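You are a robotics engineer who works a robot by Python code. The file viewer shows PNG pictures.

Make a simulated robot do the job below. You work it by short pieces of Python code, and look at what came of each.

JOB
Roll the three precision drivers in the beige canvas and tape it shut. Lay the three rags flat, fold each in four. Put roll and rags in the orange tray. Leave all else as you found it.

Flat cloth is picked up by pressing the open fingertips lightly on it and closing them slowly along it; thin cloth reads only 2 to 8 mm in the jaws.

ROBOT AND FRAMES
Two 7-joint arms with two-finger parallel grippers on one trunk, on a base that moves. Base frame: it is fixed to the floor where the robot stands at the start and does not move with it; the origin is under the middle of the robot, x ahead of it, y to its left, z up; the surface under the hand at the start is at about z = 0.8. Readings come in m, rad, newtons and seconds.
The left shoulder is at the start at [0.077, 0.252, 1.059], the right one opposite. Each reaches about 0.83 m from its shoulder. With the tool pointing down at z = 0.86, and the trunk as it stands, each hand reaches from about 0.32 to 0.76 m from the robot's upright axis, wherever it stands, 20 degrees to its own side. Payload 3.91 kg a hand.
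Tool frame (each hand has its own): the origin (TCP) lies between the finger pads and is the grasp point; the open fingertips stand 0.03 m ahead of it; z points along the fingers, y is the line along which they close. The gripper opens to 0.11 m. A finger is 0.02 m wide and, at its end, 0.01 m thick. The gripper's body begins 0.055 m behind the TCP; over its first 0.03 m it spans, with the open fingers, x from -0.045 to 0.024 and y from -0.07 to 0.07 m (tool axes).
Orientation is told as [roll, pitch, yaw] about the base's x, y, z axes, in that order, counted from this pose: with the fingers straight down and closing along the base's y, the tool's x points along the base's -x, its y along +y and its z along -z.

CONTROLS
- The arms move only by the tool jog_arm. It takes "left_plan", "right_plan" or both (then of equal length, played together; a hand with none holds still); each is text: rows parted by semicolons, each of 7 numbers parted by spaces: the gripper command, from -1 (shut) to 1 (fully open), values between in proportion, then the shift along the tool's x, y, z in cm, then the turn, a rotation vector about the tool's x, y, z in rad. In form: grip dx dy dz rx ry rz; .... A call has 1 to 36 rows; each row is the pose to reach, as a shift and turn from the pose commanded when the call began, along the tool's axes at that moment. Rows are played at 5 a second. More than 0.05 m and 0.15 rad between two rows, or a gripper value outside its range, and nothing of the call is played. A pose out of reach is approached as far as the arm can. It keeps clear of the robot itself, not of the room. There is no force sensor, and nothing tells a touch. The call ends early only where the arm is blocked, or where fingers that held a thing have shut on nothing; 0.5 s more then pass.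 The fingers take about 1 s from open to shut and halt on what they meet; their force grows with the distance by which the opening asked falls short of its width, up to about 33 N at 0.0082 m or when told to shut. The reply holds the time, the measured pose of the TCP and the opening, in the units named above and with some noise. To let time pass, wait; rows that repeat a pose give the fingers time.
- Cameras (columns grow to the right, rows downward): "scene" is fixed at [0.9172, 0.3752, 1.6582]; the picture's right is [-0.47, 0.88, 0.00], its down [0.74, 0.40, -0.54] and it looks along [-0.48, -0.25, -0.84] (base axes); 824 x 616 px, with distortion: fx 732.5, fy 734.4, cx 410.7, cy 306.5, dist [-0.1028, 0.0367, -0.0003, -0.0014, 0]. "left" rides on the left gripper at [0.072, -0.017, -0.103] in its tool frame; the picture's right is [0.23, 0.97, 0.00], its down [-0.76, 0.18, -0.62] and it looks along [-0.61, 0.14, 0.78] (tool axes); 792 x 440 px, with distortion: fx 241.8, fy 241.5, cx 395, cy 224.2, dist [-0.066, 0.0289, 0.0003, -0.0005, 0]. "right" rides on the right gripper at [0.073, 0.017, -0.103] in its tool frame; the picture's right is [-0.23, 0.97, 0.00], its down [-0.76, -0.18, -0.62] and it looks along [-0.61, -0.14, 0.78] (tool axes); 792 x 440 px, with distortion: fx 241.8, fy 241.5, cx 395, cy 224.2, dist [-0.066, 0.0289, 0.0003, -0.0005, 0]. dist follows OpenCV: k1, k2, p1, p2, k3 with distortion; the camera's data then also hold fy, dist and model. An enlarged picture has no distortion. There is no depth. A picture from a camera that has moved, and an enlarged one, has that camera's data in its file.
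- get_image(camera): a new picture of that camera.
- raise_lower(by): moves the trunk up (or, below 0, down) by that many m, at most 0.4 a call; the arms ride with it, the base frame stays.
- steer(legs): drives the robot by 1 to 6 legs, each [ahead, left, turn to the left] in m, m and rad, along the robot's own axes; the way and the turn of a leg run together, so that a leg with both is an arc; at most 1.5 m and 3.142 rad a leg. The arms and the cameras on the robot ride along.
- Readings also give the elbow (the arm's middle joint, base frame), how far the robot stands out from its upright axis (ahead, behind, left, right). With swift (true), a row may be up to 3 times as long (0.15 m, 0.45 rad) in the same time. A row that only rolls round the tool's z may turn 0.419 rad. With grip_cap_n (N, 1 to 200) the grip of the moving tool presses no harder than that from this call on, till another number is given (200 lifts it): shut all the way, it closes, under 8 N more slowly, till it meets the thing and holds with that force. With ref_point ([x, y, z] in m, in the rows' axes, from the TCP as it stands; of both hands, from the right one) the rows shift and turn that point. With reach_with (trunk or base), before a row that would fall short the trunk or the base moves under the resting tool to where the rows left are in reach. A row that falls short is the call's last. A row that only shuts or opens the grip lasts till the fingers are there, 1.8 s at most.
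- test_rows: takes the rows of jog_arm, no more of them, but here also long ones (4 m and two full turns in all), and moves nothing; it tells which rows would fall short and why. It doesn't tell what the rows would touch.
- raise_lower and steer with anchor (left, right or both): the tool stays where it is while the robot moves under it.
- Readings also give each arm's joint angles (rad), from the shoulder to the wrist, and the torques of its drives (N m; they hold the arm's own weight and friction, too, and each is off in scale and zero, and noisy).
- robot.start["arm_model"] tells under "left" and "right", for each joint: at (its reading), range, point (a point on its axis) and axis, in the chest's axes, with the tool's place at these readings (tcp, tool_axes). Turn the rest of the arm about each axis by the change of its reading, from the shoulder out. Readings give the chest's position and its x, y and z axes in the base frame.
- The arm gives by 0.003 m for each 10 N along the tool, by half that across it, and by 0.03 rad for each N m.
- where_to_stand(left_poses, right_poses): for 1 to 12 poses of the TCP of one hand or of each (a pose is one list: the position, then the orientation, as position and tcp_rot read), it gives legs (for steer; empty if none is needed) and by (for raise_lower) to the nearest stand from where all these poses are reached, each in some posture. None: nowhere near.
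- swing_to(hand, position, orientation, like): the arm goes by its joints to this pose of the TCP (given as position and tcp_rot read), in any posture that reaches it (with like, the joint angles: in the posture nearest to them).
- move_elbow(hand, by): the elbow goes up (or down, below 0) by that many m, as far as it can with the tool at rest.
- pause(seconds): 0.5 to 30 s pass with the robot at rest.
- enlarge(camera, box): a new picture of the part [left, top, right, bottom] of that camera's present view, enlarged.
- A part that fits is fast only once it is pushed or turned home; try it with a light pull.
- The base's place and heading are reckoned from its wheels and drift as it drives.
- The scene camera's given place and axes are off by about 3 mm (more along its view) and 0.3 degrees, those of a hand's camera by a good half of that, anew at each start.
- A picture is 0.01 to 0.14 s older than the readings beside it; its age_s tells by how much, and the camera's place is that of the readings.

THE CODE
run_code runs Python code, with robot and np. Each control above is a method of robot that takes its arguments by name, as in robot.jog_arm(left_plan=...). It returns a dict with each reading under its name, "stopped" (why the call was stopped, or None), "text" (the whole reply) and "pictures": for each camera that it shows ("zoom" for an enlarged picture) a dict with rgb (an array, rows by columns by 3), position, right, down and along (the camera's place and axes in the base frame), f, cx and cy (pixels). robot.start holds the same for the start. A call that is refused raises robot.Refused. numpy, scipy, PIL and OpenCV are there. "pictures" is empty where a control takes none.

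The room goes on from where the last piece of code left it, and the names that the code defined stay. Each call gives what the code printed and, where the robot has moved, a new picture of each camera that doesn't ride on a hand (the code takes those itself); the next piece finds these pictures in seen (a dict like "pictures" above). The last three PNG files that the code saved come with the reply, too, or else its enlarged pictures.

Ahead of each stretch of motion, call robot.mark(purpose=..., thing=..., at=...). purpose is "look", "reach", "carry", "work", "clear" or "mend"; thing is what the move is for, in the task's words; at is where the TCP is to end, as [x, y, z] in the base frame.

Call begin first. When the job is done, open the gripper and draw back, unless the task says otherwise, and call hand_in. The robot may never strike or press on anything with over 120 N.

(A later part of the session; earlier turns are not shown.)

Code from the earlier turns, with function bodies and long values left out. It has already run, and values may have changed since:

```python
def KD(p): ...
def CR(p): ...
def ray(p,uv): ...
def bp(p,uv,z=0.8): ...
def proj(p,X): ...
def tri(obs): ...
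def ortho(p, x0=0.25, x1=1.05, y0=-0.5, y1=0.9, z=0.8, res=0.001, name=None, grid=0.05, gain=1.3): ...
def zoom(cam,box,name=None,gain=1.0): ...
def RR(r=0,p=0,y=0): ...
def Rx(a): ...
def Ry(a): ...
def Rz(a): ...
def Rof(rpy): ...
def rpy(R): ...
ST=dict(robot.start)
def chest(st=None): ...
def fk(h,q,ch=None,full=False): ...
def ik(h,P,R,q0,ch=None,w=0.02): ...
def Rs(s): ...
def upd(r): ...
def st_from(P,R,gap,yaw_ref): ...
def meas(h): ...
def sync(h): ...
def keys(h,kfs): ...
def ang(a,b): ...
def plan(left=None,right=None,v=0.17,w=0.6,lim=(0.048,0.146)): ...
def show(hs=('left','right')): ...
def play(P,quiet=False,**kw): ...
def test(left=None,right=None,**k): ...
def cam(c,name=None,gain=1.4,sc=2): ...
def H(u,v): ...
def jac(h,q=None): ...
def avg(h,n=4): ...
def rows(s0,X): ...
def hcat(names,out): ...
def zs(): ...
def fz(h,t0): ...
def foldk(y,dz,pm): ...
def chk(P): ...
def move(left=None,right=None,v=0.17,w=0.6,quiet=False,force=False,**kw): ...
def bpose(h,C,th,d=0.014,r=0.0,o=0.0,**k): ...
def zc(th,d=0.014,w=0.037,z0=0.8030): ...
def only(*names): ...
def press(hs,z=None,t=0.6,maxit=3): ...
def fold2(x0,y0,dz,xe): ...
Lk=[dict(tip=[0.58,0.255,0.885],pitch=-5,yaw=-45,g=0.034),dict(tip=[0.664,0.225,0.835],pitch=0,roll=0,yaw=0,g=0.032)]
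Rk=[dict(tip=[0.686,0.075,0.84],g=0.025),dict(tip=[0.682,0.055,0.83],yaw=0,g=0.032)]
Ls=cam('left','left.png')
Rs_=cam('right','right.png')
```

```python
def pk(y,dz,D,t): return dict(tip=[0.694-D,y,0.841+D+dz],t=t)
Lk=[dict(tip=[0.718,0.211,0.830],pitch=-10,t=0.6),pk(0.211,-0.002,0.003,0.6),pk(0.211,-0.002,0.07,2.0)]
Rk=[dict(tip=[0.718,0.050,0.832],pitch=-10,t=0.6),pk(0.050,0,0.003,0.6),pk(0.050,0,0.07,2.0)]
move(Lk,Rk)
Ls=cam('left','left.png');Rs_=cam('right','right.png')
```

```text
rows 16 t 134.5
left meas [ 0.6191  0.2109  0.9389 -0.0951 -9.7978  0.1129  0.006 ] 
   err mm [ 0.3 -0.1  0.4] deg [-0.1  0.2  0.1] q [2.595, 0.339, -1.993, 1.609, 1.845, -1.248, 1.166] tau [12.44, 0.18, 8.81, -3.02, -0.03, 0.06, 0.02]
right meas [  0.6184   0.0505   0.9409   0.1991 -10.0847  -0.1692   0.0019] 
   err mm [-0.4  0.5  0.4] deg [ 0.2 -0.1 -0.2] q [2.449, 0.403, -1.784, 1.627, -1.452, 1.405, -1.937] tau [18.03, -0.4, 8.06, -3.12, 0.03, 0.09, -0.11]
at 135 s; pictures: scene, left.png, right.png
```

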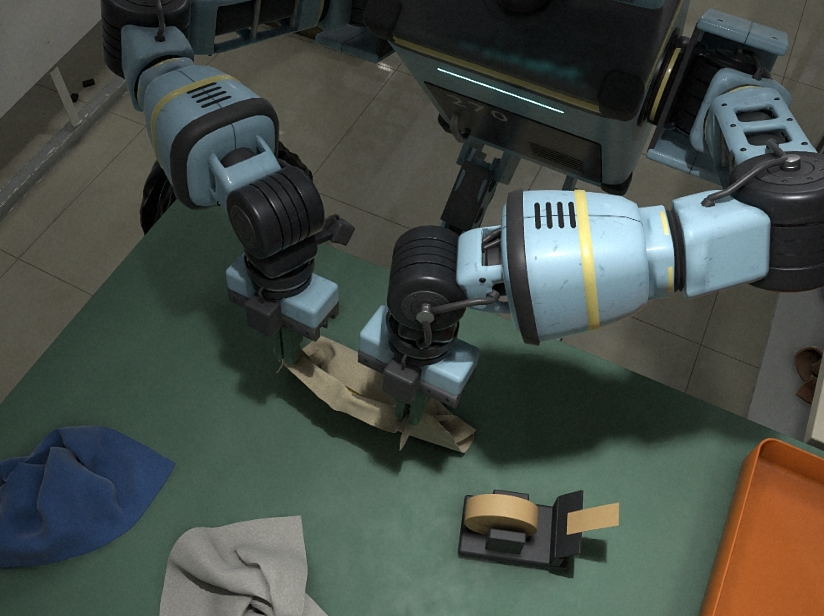

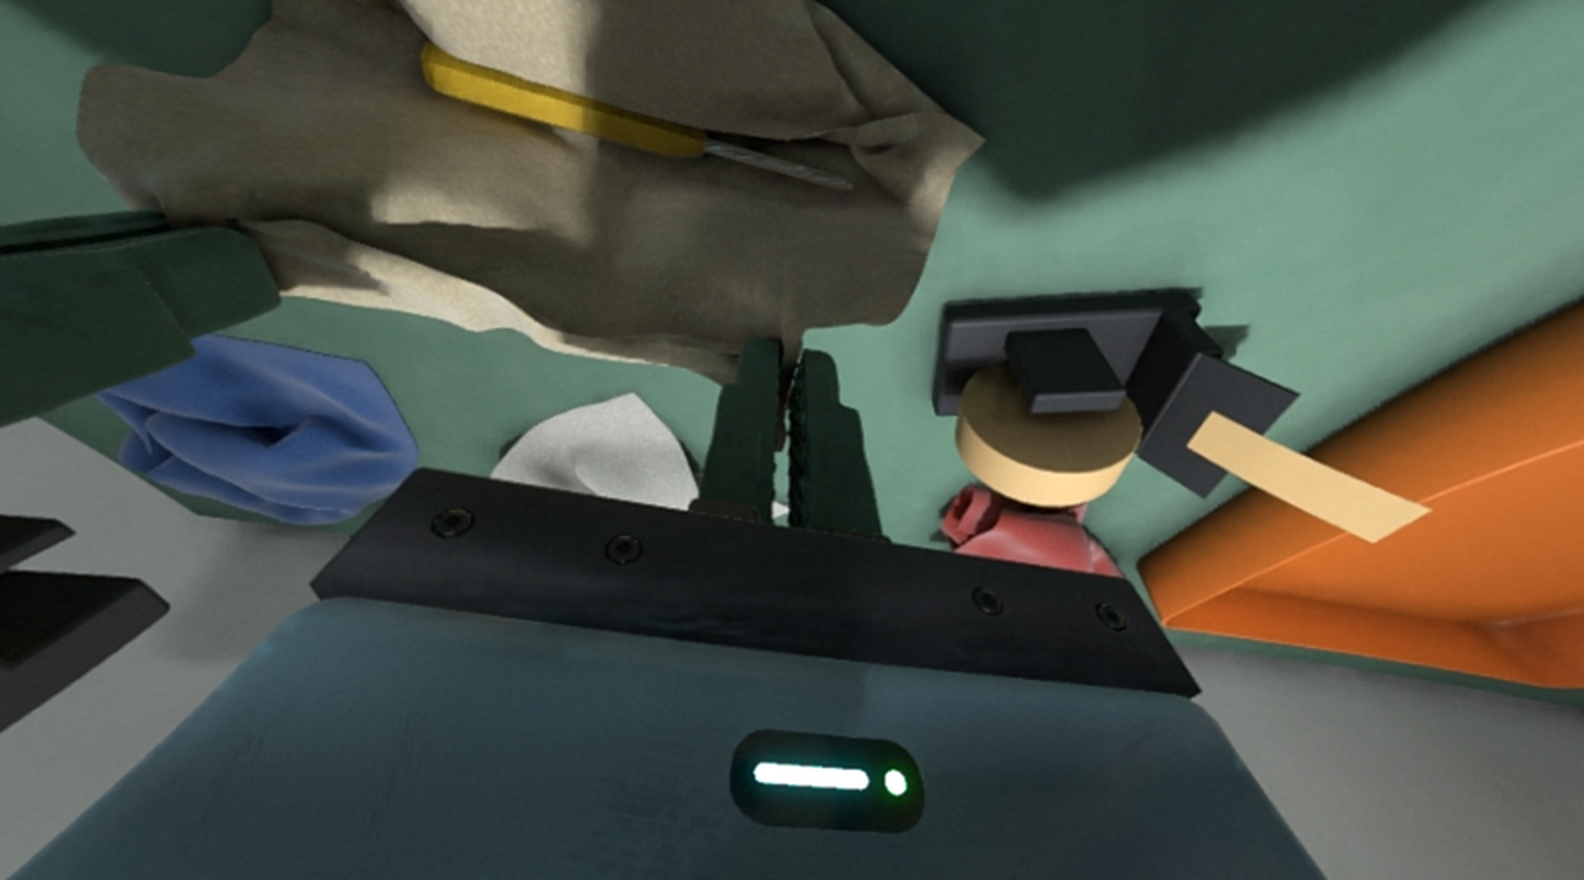

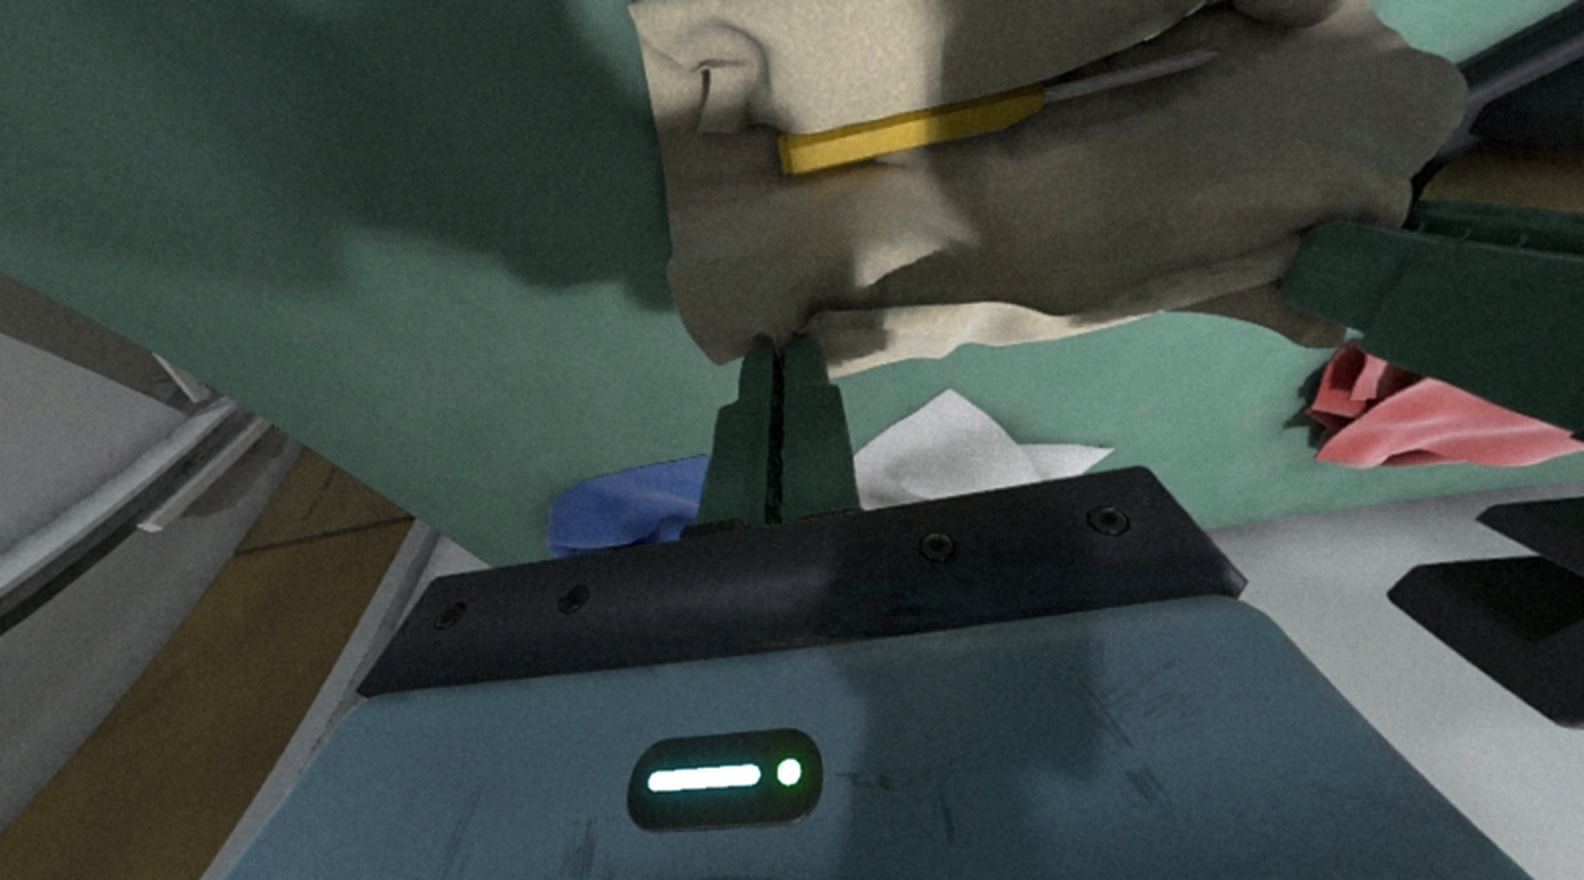

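```python
zoom('scene',(270,310,490,475),'z1.png',1.8);Zl=zoom('left',(170,0,510,150),'z2.png',2.0);Zr2=zoom('right',(300,0,680,130),'z3.png',2.2)
print('yellow butt',tri([(Ls,H(428,68)),(Rs_,H(783,155))]),'collar',tri([(Ls,H(705,146)),(Rs_,H(1045,94))]),'tip',tri([(Ls,H(853,186)),(Rs_,H(1218,53))]))
print(bp(Rs_,H(631,5),0.805),bp(Ls,H(986,141),0.805))
```

```text
yellow butt (array([0.5966, 0.0585, 0.806 ]), [0.0018, 0.0018]) collar (array([0.5989, 0.1652, 0.8062]), [0.0018, 0.0018]) tip (array([0.6011, 0.2297, 0.8038]), [0.001, 0.001])
[0.5361 0.0185 0.805 ] [0.5716 0.2764 0.805 ]
at 135 s; pictures: z1.png, z2.png, z3.png
```

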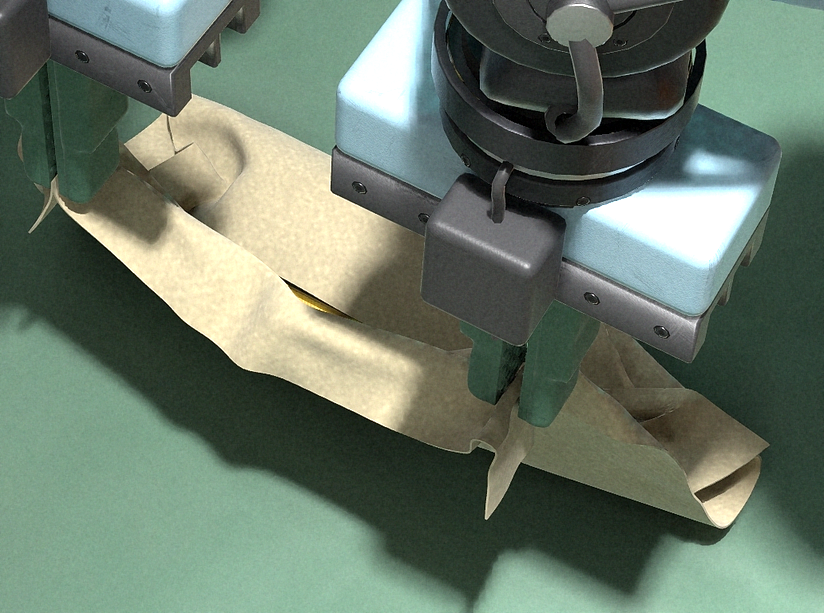

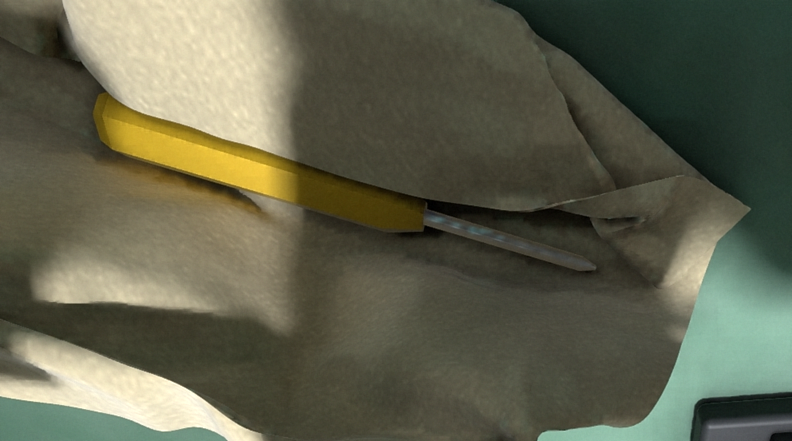

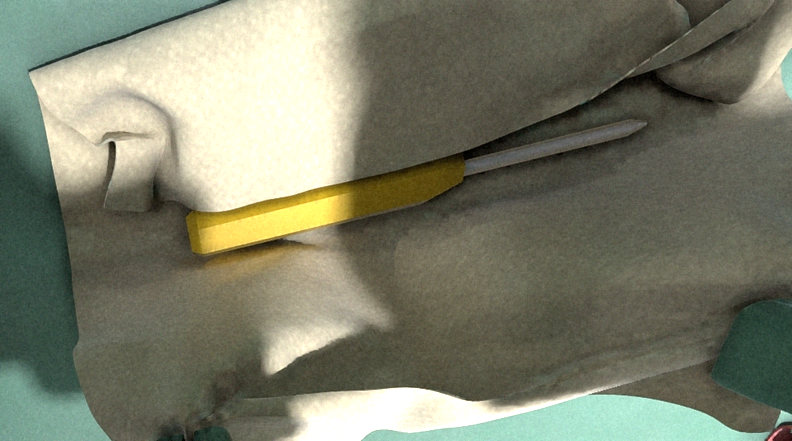

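```python
Lk=[dict(tip=[0.588,0.211,0.936],pitch=-2,t=1.6)];Rk=[dict(tip=[0.588,0.050,0.938],pitch=-2,t=1.6)]
move(Lk,Rk)
Ls=cam('left','left.png',1.8);Rs_=cam('right','right.png',1.8);zoom('scene',(270,290,500,465),'z1.png',1.8)
```

```text
rows 8 t 136.9
left meas [ 0.587   0.2105  0.9659 -0.004  -2.0053 -0.1145  0.006 ] 
   err mm [ 0.  -0.5 -0.1] deg [-0.  -0.  -0.1] q [2.62, 0.356, -1.932, 1.614, 1.988, -1.375, 1.136] tau [11.96, 1.24, 9.09, -3.04, 0.09, 0.0, 0.02]
right meas [ 0.5864  0.0499  0.9683  0.1102 -2.1775 -0.1145  0.0019] 
   err mm [-0.6 -0.1  0.3] deg [ 0.1 -0.2 -0.1] q [2.489, 0.41, -1.745, 1.628, -1.286, 1.508, -1.953] tau [17.89, 0.4, 8.05, -2.99, 0.16, 0.05, -0.1]
at 138 s; pictures: scene, left.png, right.png, z1.png
```

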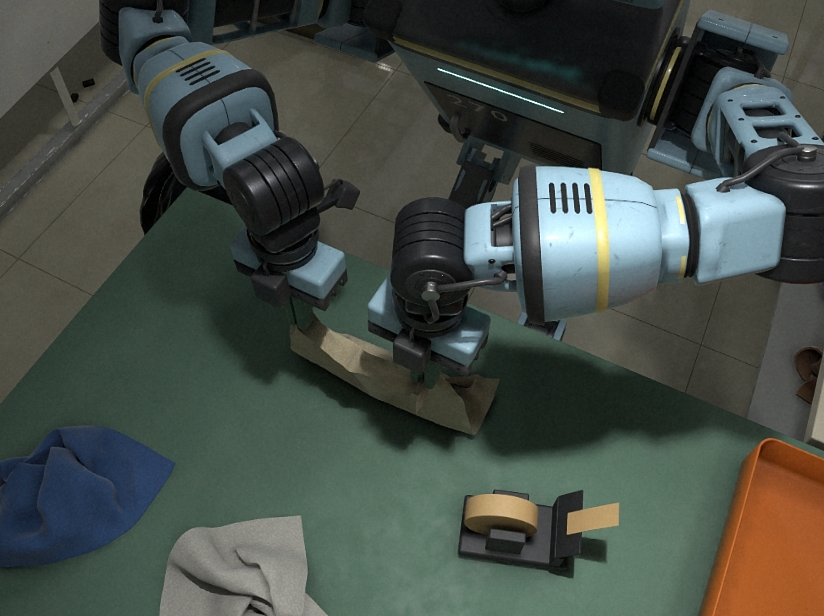

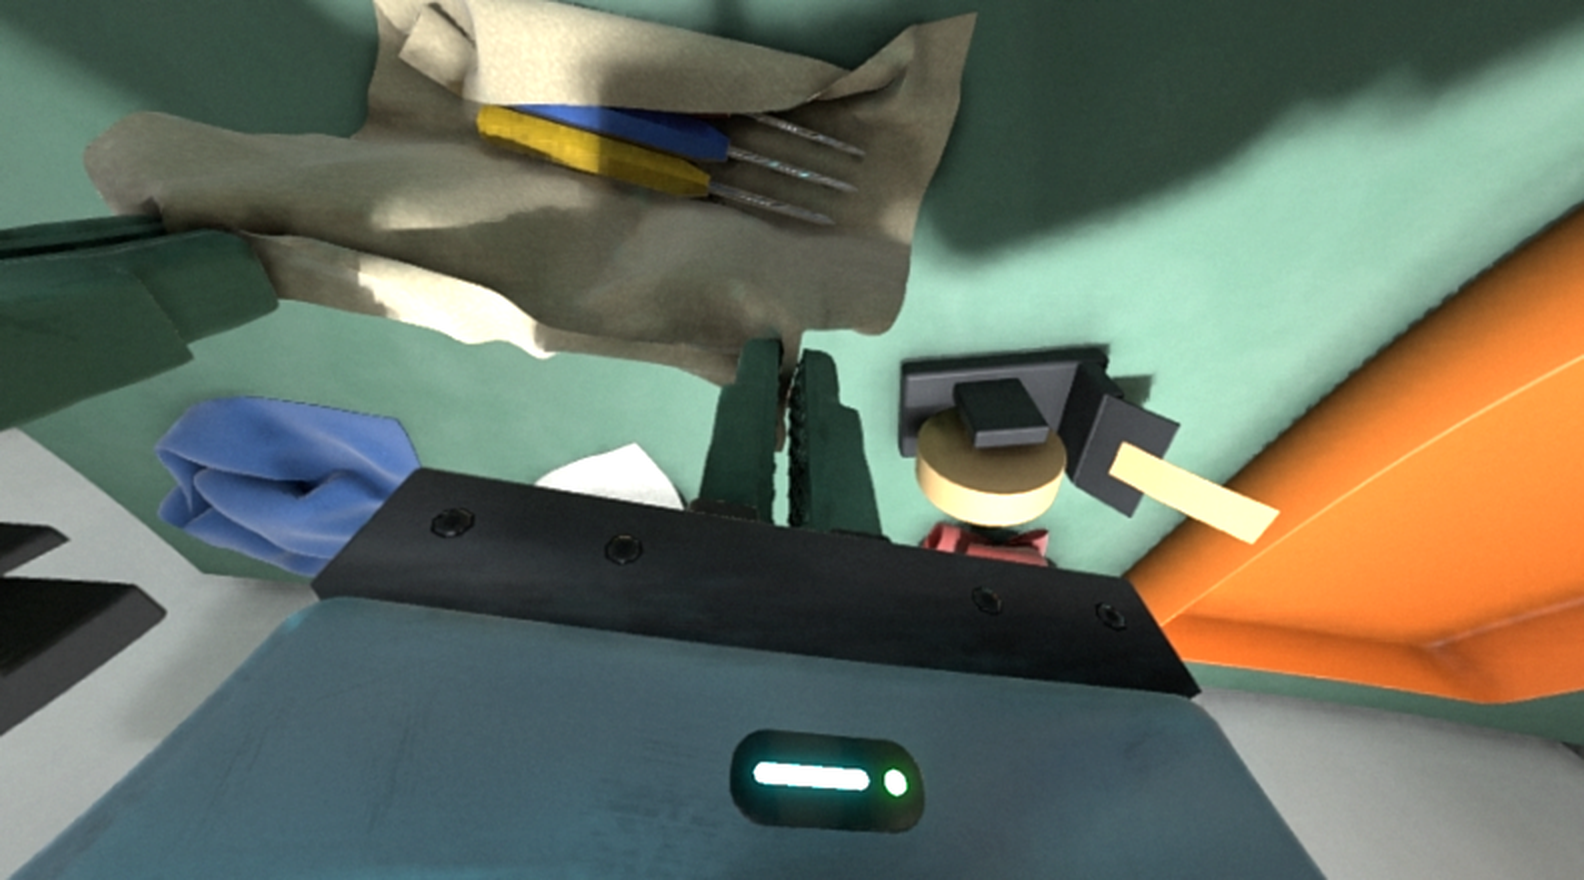

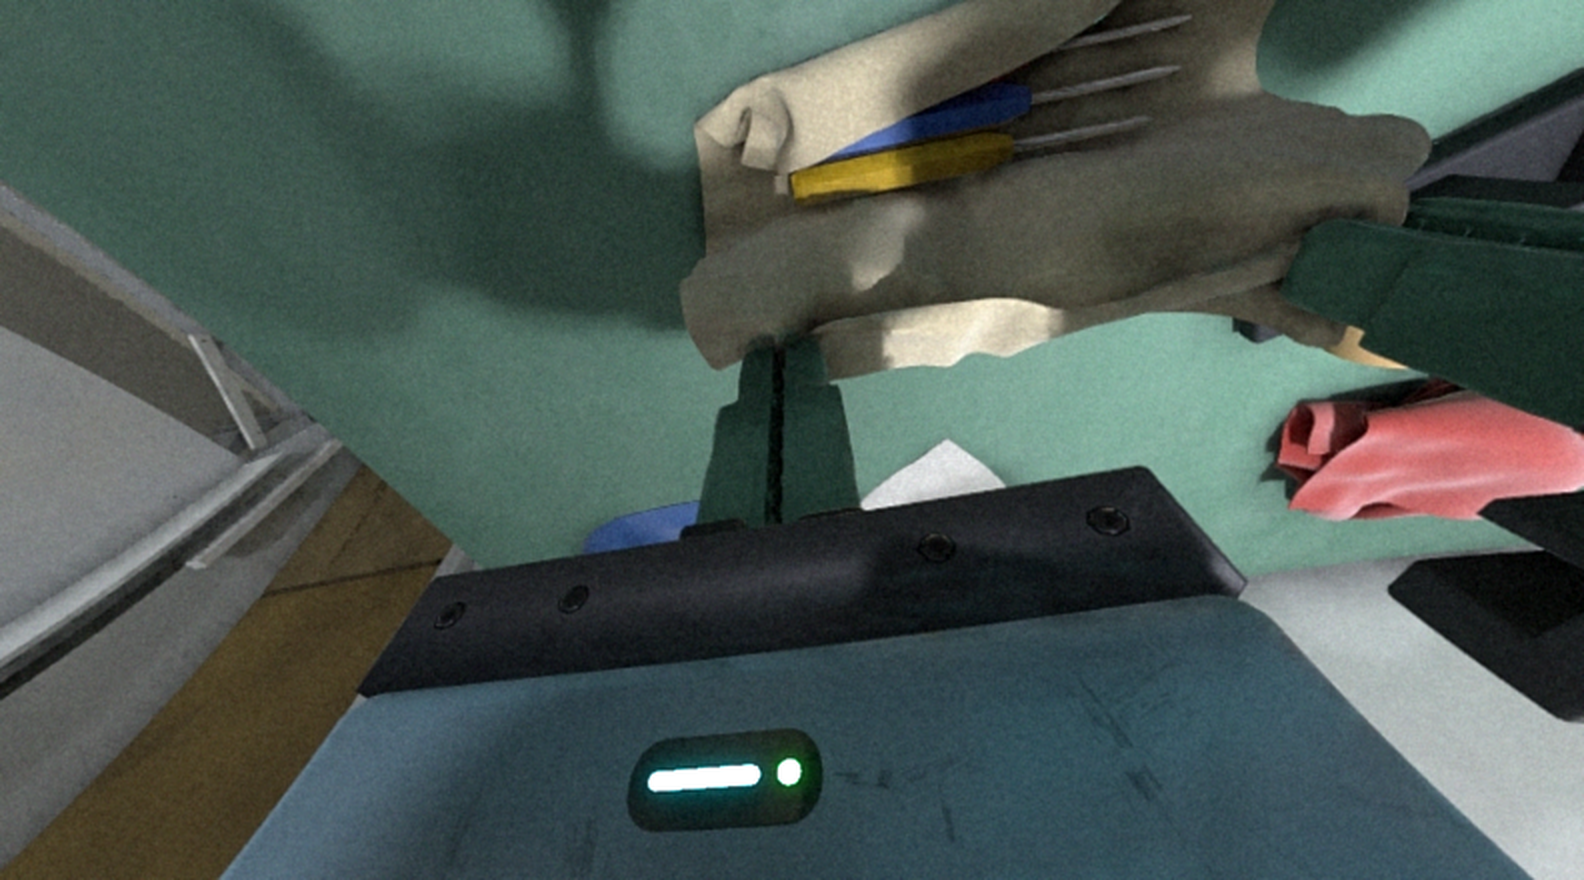

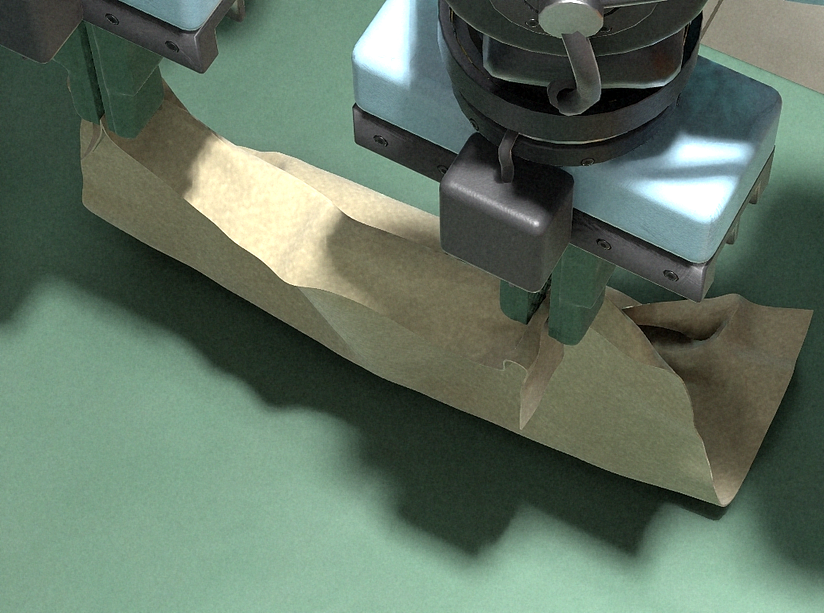

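```python
ortho(Ls,0.46,0.62,-0.01,0.30,z=0.807,res=0.0004,name='o1.png',grid=0.02,gain=1.8);ortho(Rs_,0.46,0.62,-0.01,0.30,z=0.808,res=0.0004,name='o2.png',grid=0.02,gain=1.8);hcat(['o1.png','o2.png'],'o3.png')
zoom('left',(170,0,510,150),'z2.png',2.0);zoom('right',(320,0,660,130),'z3.png',2.2)
```

```text
at 138 s; pictures: o3.png, z2.png, z3.png
```

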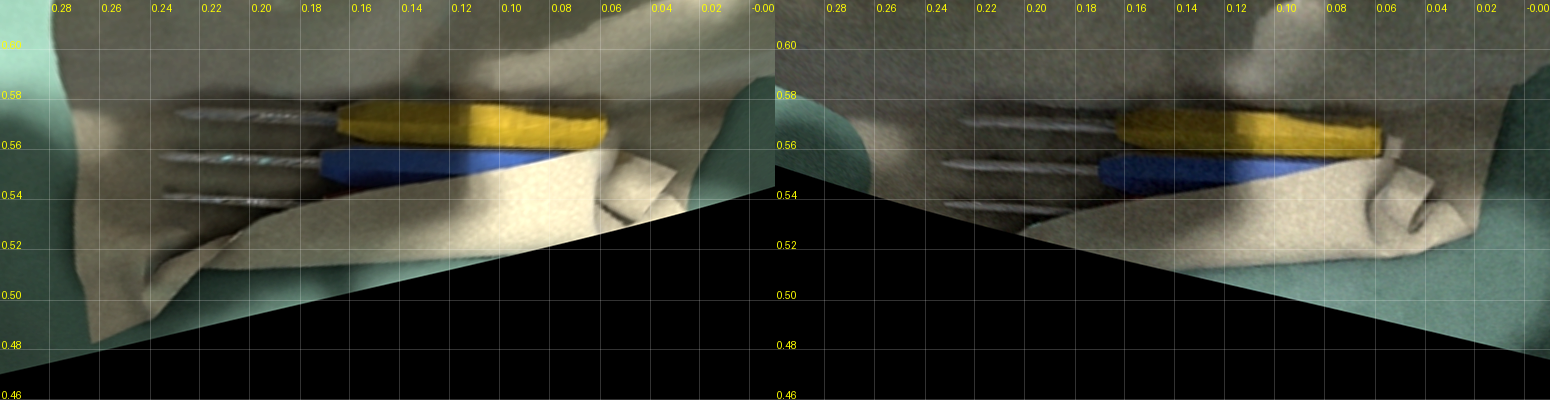

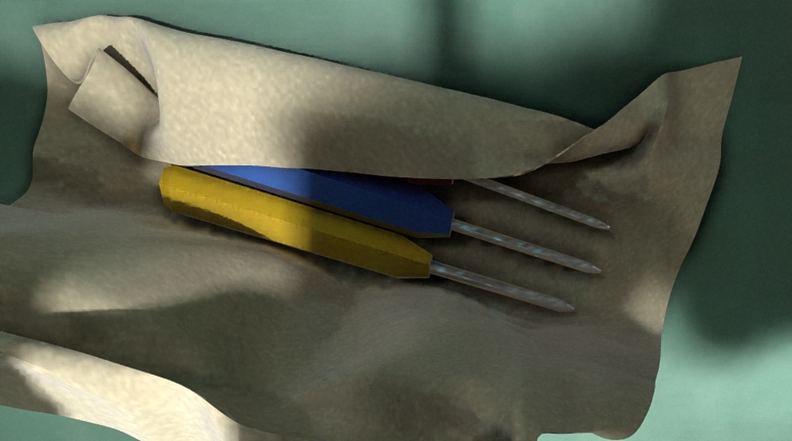

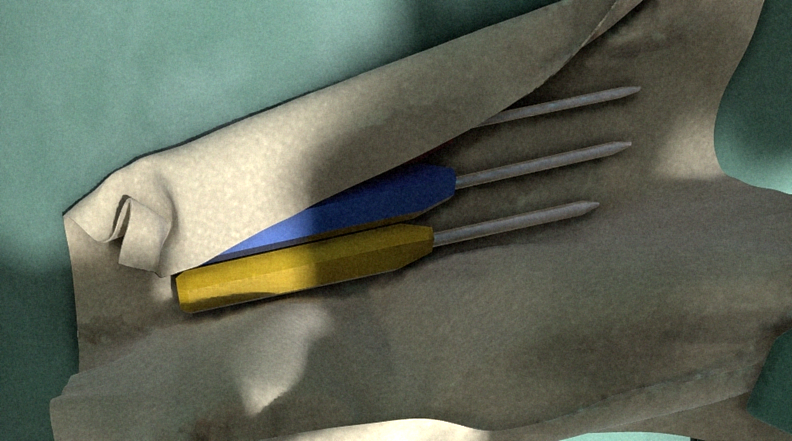

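```python
def lay(y,dz): return [dict(tip=[0.522,y,0.917+dz],pitch=-10,v=0.07),dict(tip=[0.484,y,0.878+dz],pitch=-18,v=0.07),dict(tip=[0.466,y,0.84+dz],pitch=-25,v=0.06),dict(tip=[0.461,y,0.818+dz],pitch=-30,v=0.05)]
robot.mark(purpose='work',thing='beige canvas, wrapped over the drivers',at=[0.446,0.05,0.844])
move(lay(0.211,-0.002),lay(0.050,0))
Ss=zoom('scene',(270,270,550,480),'zs.png',1.4);cam('left','left.png');cam('right','right.png')
```

```text
rows 18 t 141.7
left meas [  0.4463   0.2111   0.8421   0.2292 -30.023    0.       0.006 ] 
   err mm [0.3 0.1 0.1] deg [ 0.2 -0.  -0. ] q [2.508, 0.304, -2.089, 2.428, 1.038, -1.333, 2.225] tau [9.54, 0.68, 7.32, -1.14, -0.19, -0.31, 0.02]
right meas [  0.4457   0.0502   0.8443   0.0857 -30.0806  -0.1487   0.0019] 
   err mm [-0.3  0.2  0.3] deg [ 0.1 -0.1 -0.1] q [2.416, 0.372, -2.009, 2.443, -2.129, 1.428, -0.972] tau [13.3, 0.44, 6.04, -0.84, -0.37, 0.39, -0.07]
at 142 s; pictures: scene, zs.png, left.png, right.png
```

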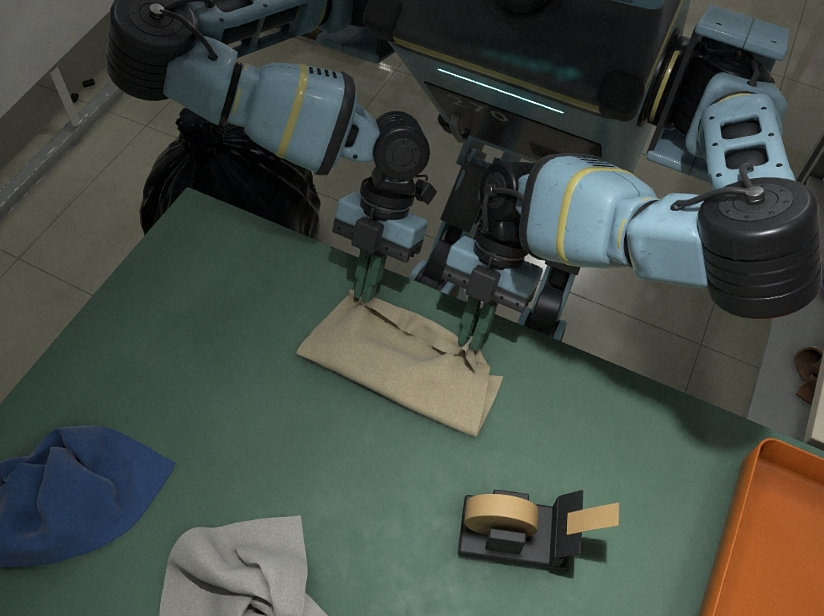

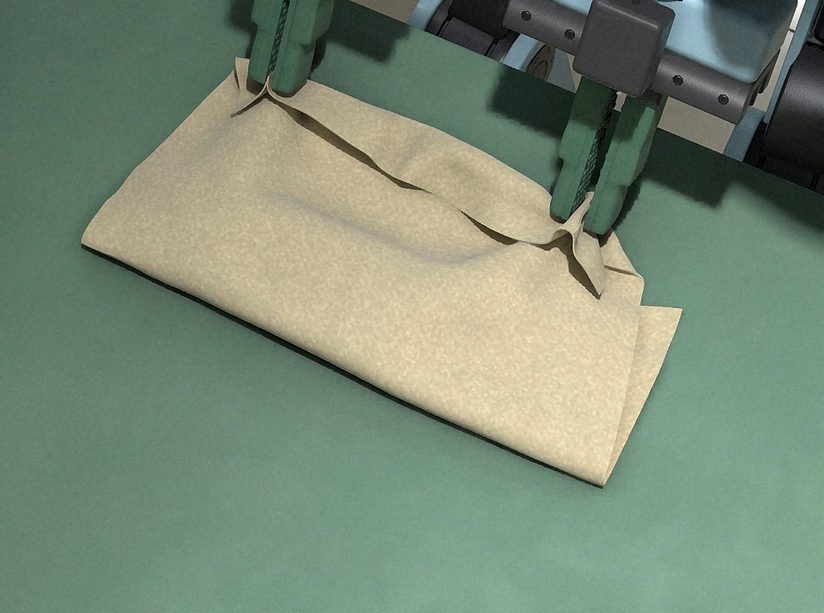

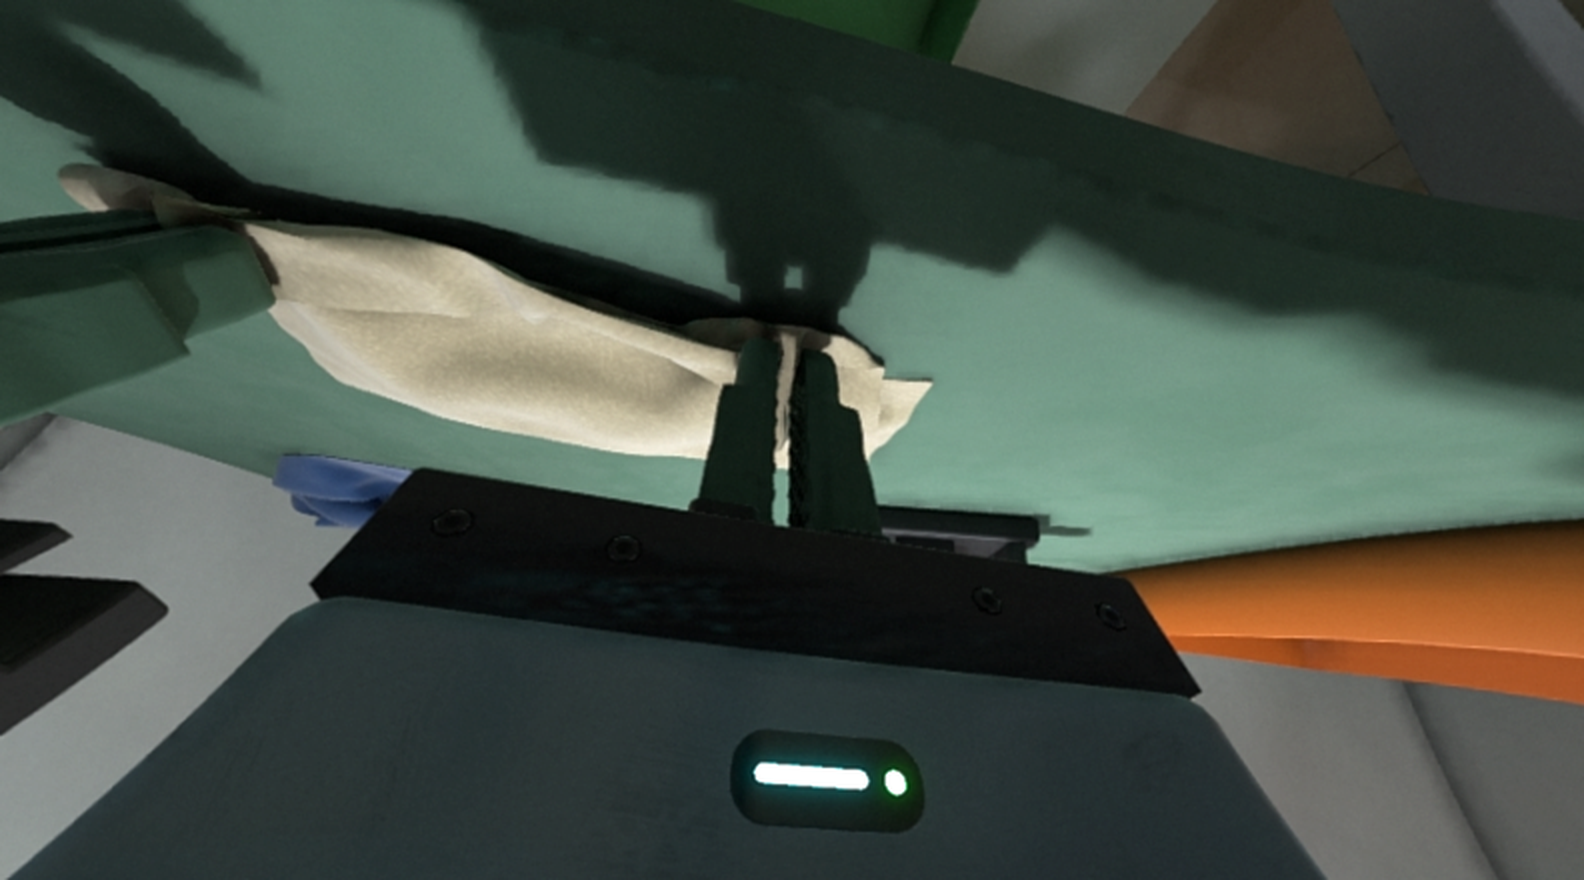

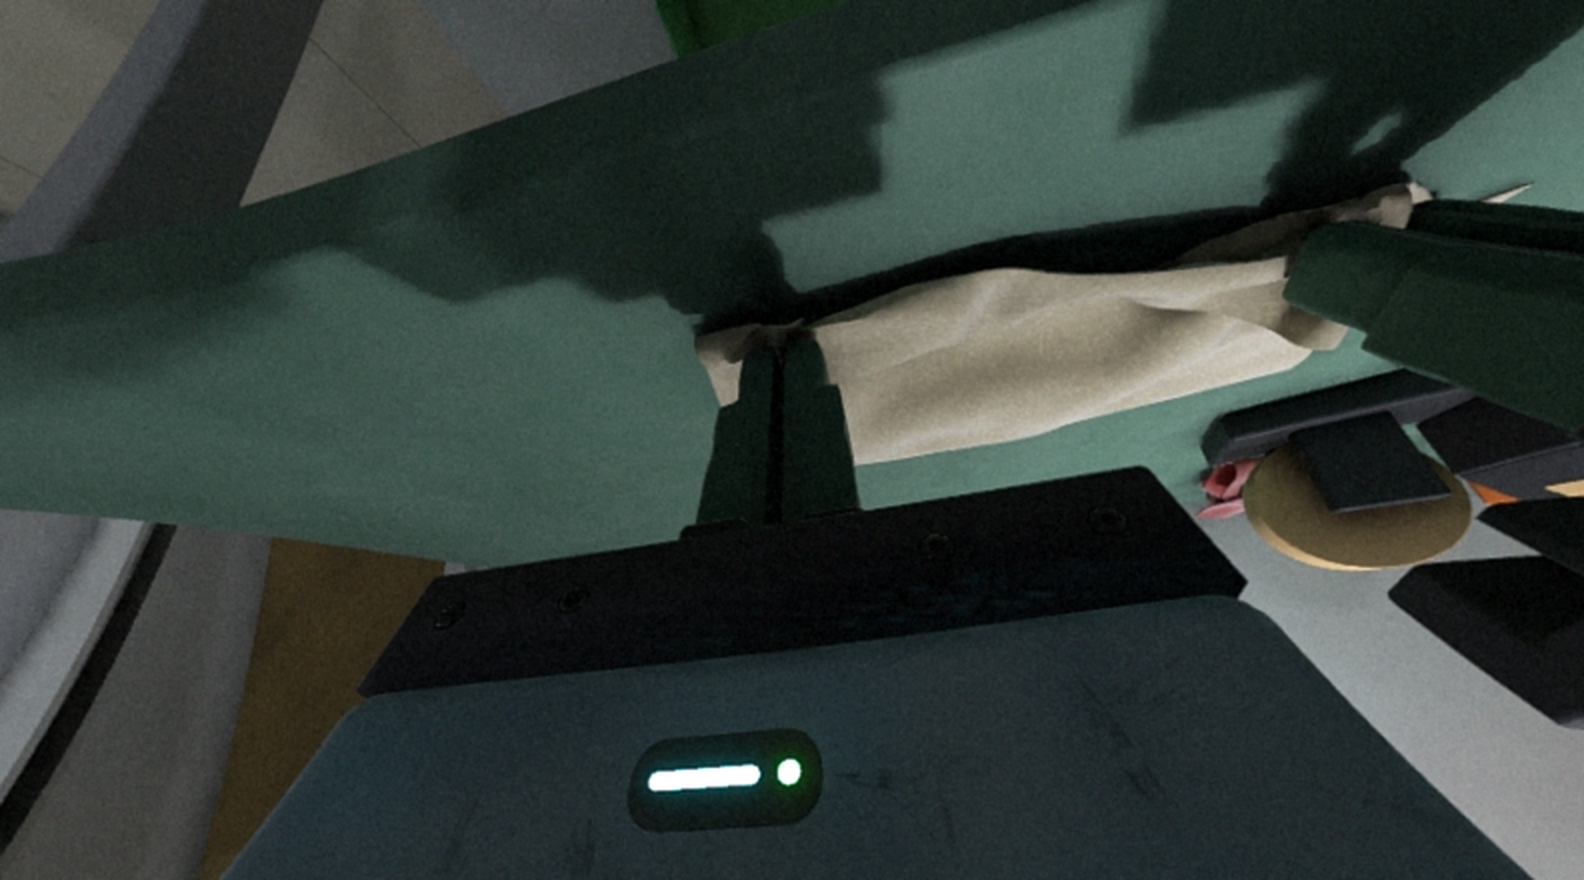

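```python
robot.mark(purpose='clear',thing='beige canvas',at=[0.43,0.05,0.89])
def rel(y,dy,dz): return [dict(tip=[0.455,y+0.002*dy,0.819+dz],g=0.018,pitch=-28,t=0.4),dict(tip=[0.436,y+0.008*dy,0.820+dz],g=0.036,pitch=-18,t=0.8),dict(tip=[0.432,y+0.012*dy,0.858+dz],pitch=-8,t=0.8)]
move(rel(0.211,1,-0.002),rel(0.05,-1,0))
Ss=zoom('scene',(270,260,550,470),'zs.png',1.4);Ls=cam('left','left.png');Rs_=cam('right','right.png')
```

```text
rows 10 t 144.2
left meas [ 0.4281  0.2233  0.8863 -0.1877 -7.9065 -0.1135  0.0343] 
   err mm [0.3 0.3 0.6] deg [-0.2  0.1 -0.1] q [2.583, 0.476, -1.943, 2.323, 1.621, -1.218, 1.784] tau [9.21, -0.61, 7.81, -1.59, -0.11, 0.03, 0.11]
right meas [ 0.4271  0.0385  0.8884  0.2292 -7.7922  0.      0.0346] 
   err mm [-0.7  0.5  0.7] deg [0.2 0.2 0. ] q [2.501, 0.518, -1.855, 2.334, -1.545, 1.311, -1.354] tau [13.35, -0.32, 6.75, -2.27, -0.04, 0.07, -0.06]
at 144 s; pictures: scene, zs.png, left.png, right.png
```

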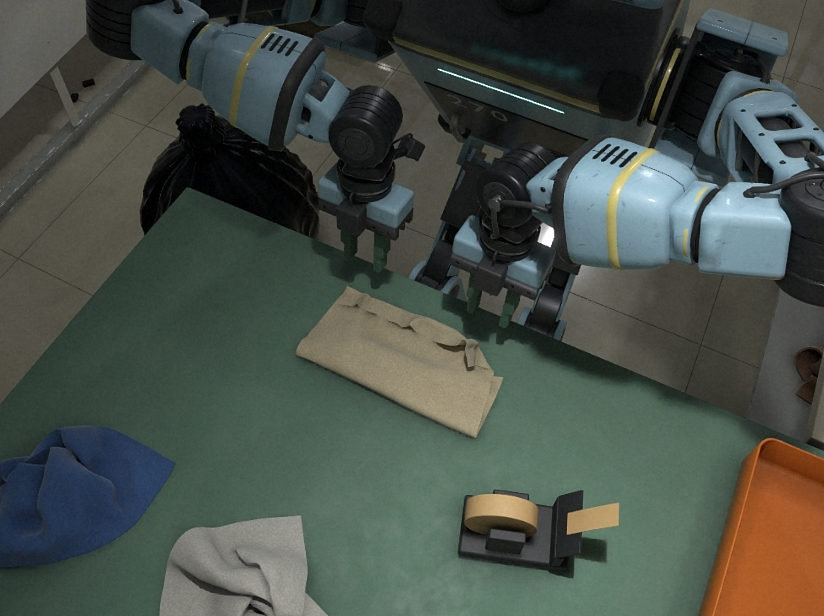

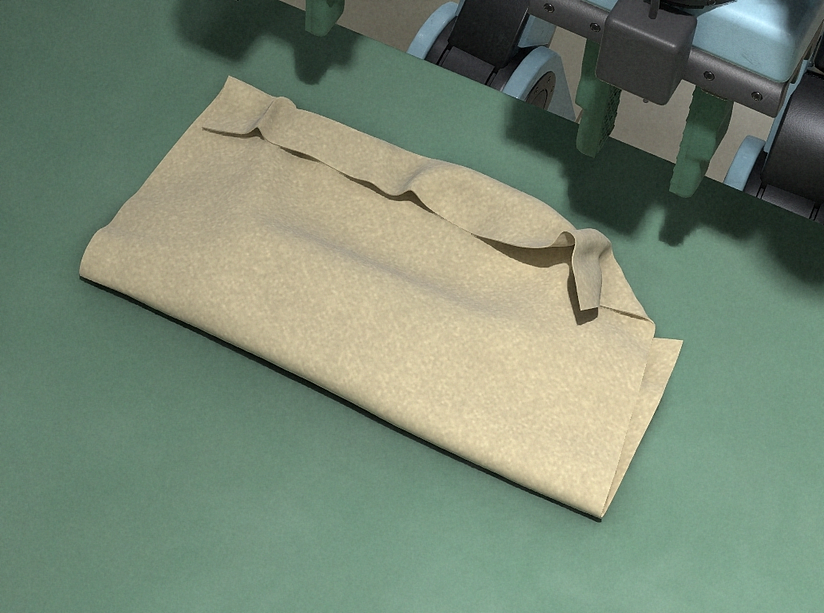

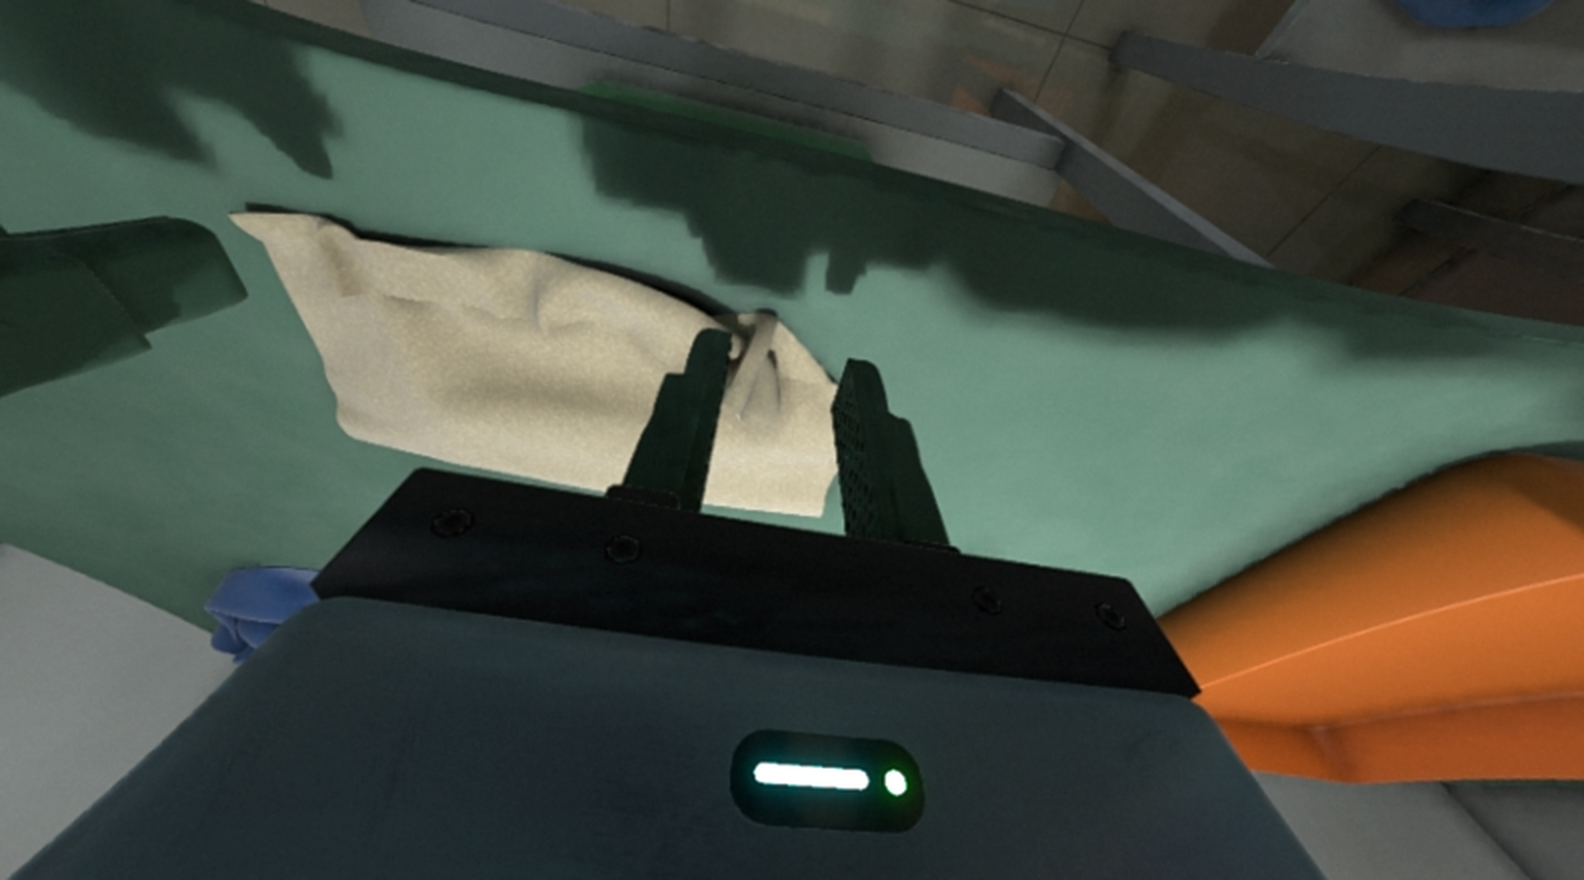

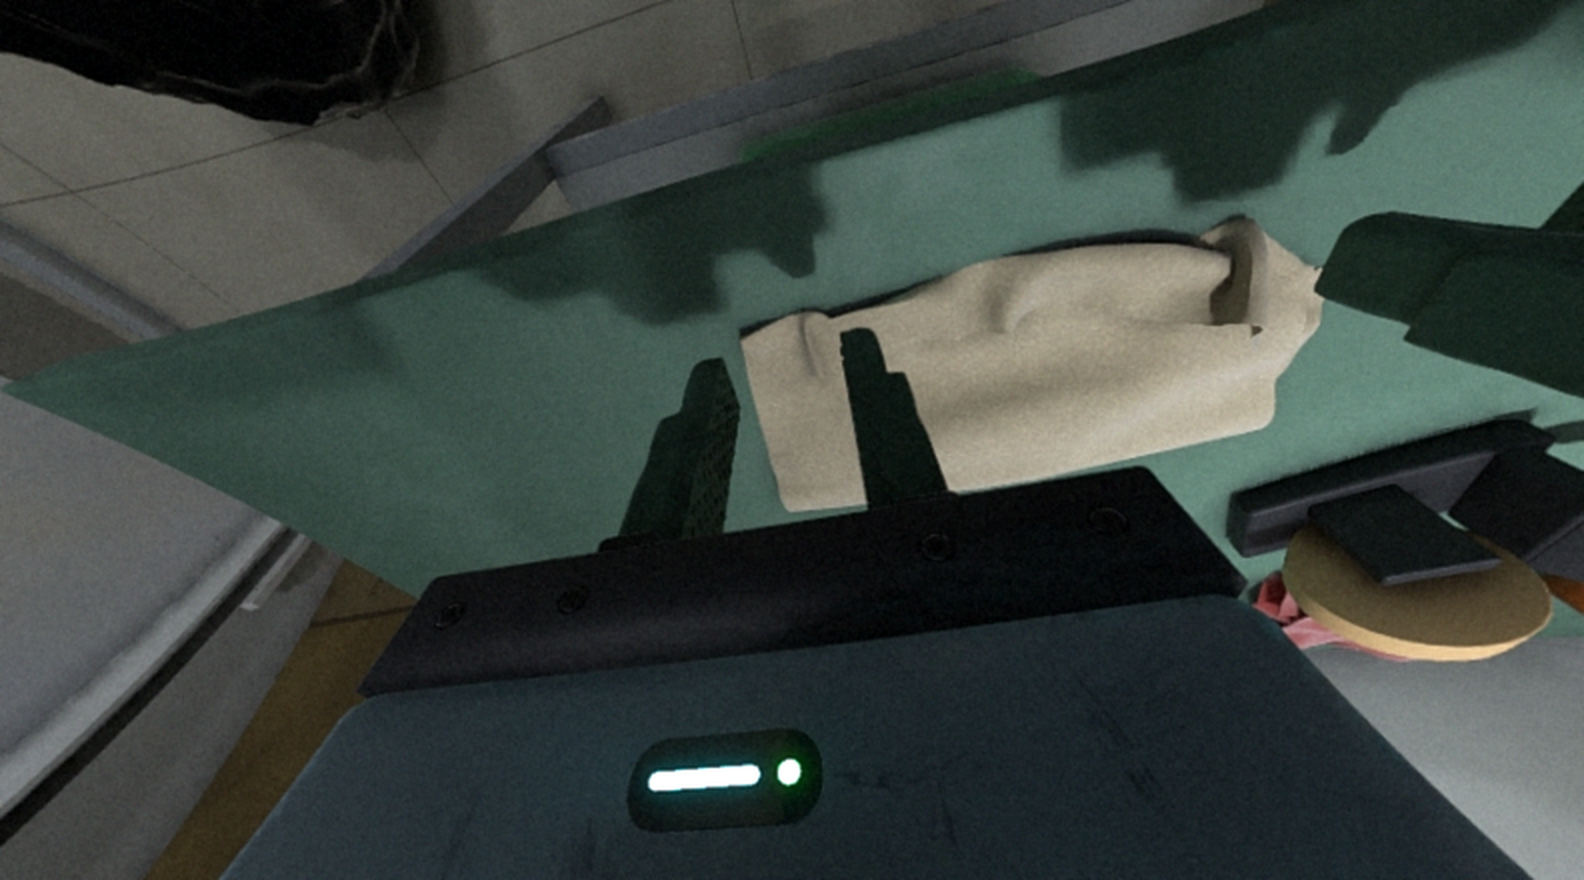

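```python
ortho(Ss,0.40,0.61,-0.02,0.30,z=0.804,res=0.0003,name='o1.png',grid=0.02,gain=1.4)
```

```text
at 144 s; pictures: o1.png
```

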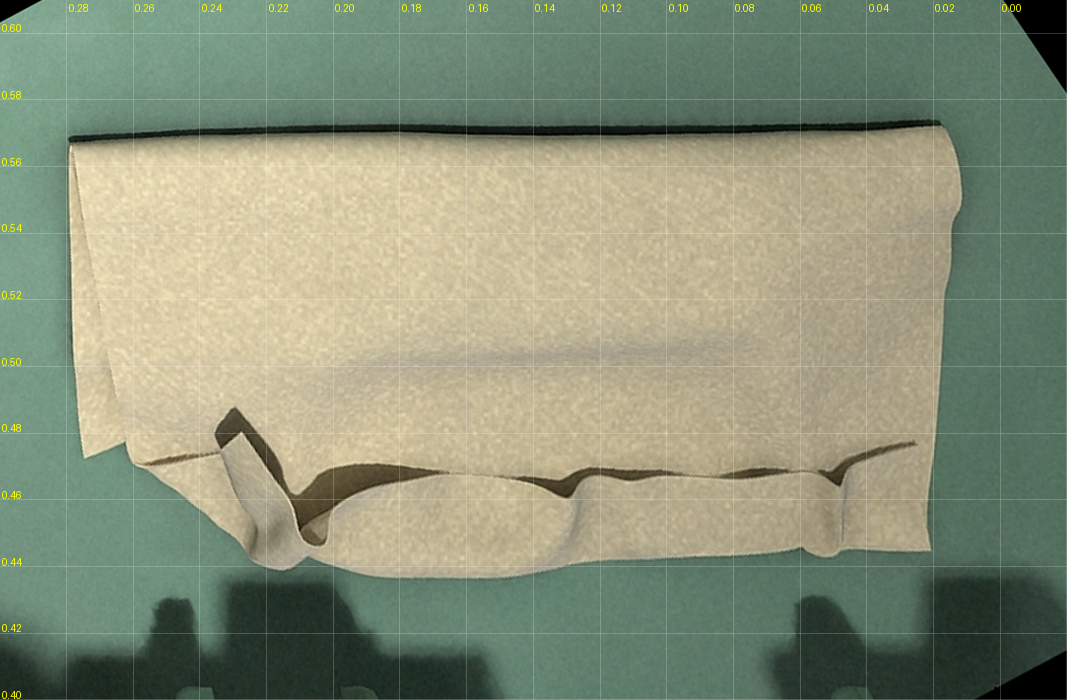

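```python
robot.mark(purpose='work',thing='tail of the beige canvas',at=[0.415,0.04,0.834])
Lk=[dict(tip=[0.488,0.212,0.838],pitch=0,g=0.024),dict(tip=[0.496,0.208,0.8065],t=0.6),dict(tip=[0.478,0.208,0.802],t=0.4),dict(tip=[0.412,0.222,0.8015],g=0.034,t=1.4),dict(tip=[0.415,0.228,0.84],t=0.6)]
Rk=[dict(tip=[0.484,0.042,0.838],pitch=0,g=0.0),dict(tip=[0.492,0.044,0.8075],t=0.6),dict(tip=[0.476,0.044,0.803],t=0.4),dict(tip=[0.414,0.040,0.8025],t=1.4),dict(tip=[0.417,0.042,0.84],t=0.6)]
move(Lk,Rk,quiet=True)
robot.mark(purpose='reach',thing='canvas roll',at=[0.54,0.125,0.832])
move([dict(tip=[0.44,0.29,0.87],yaw=-25),dict(tip=[0.46,0.335,0.885],yaw=-60,pitch=-5)],[dict(tip=[0.48,0.08,0.858],yaw=-40,g=0.04),dict(tip=[0.540,0.125,0.84],yaw=-90,g=0.076)])
Ss=zoom('scene',(270,250,560,470),'zs.png',1.4);Ls=cam('left','left.png');Rs_=cam('right')
ortho(Rs_,0.38,0.61,0.02,0.24,z=0.809,res=0.0003,name='o1.png',grid=0.01,gain=1.4)
```

```text
rows 14 t 151.4
left meas [  0.4576   0.3351   0.9153   0.1305  -4.8169 -60.0239   0.0324] 
   err mm [0.2 0.1 0.4] deg [ 0.1  0.2 -0. ] q [2.594, 0.888, -1.916, 2.316, 1.709, -1.379, 0.326] tau [8.66, -3.56, 8.24, -1.86, 0.03, 0.04, 0.12]
right meas [  0.5403   0.1255   0.8701  -0.1145   0.2292 -90.0121   0.0763] 
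   err mm [0.3 0.5 0.1] deg [-0.1  0.2 -0. ] q [2.435, 0.204, -1.925, 1.681, -1.297, 1.262, -0.188] tau [17.04, 0.61, 7.64, -3.03, 0.07, 0.0, -0.06]
at 151 s; pictures: scene, zs.png, left.png, o1.png
```

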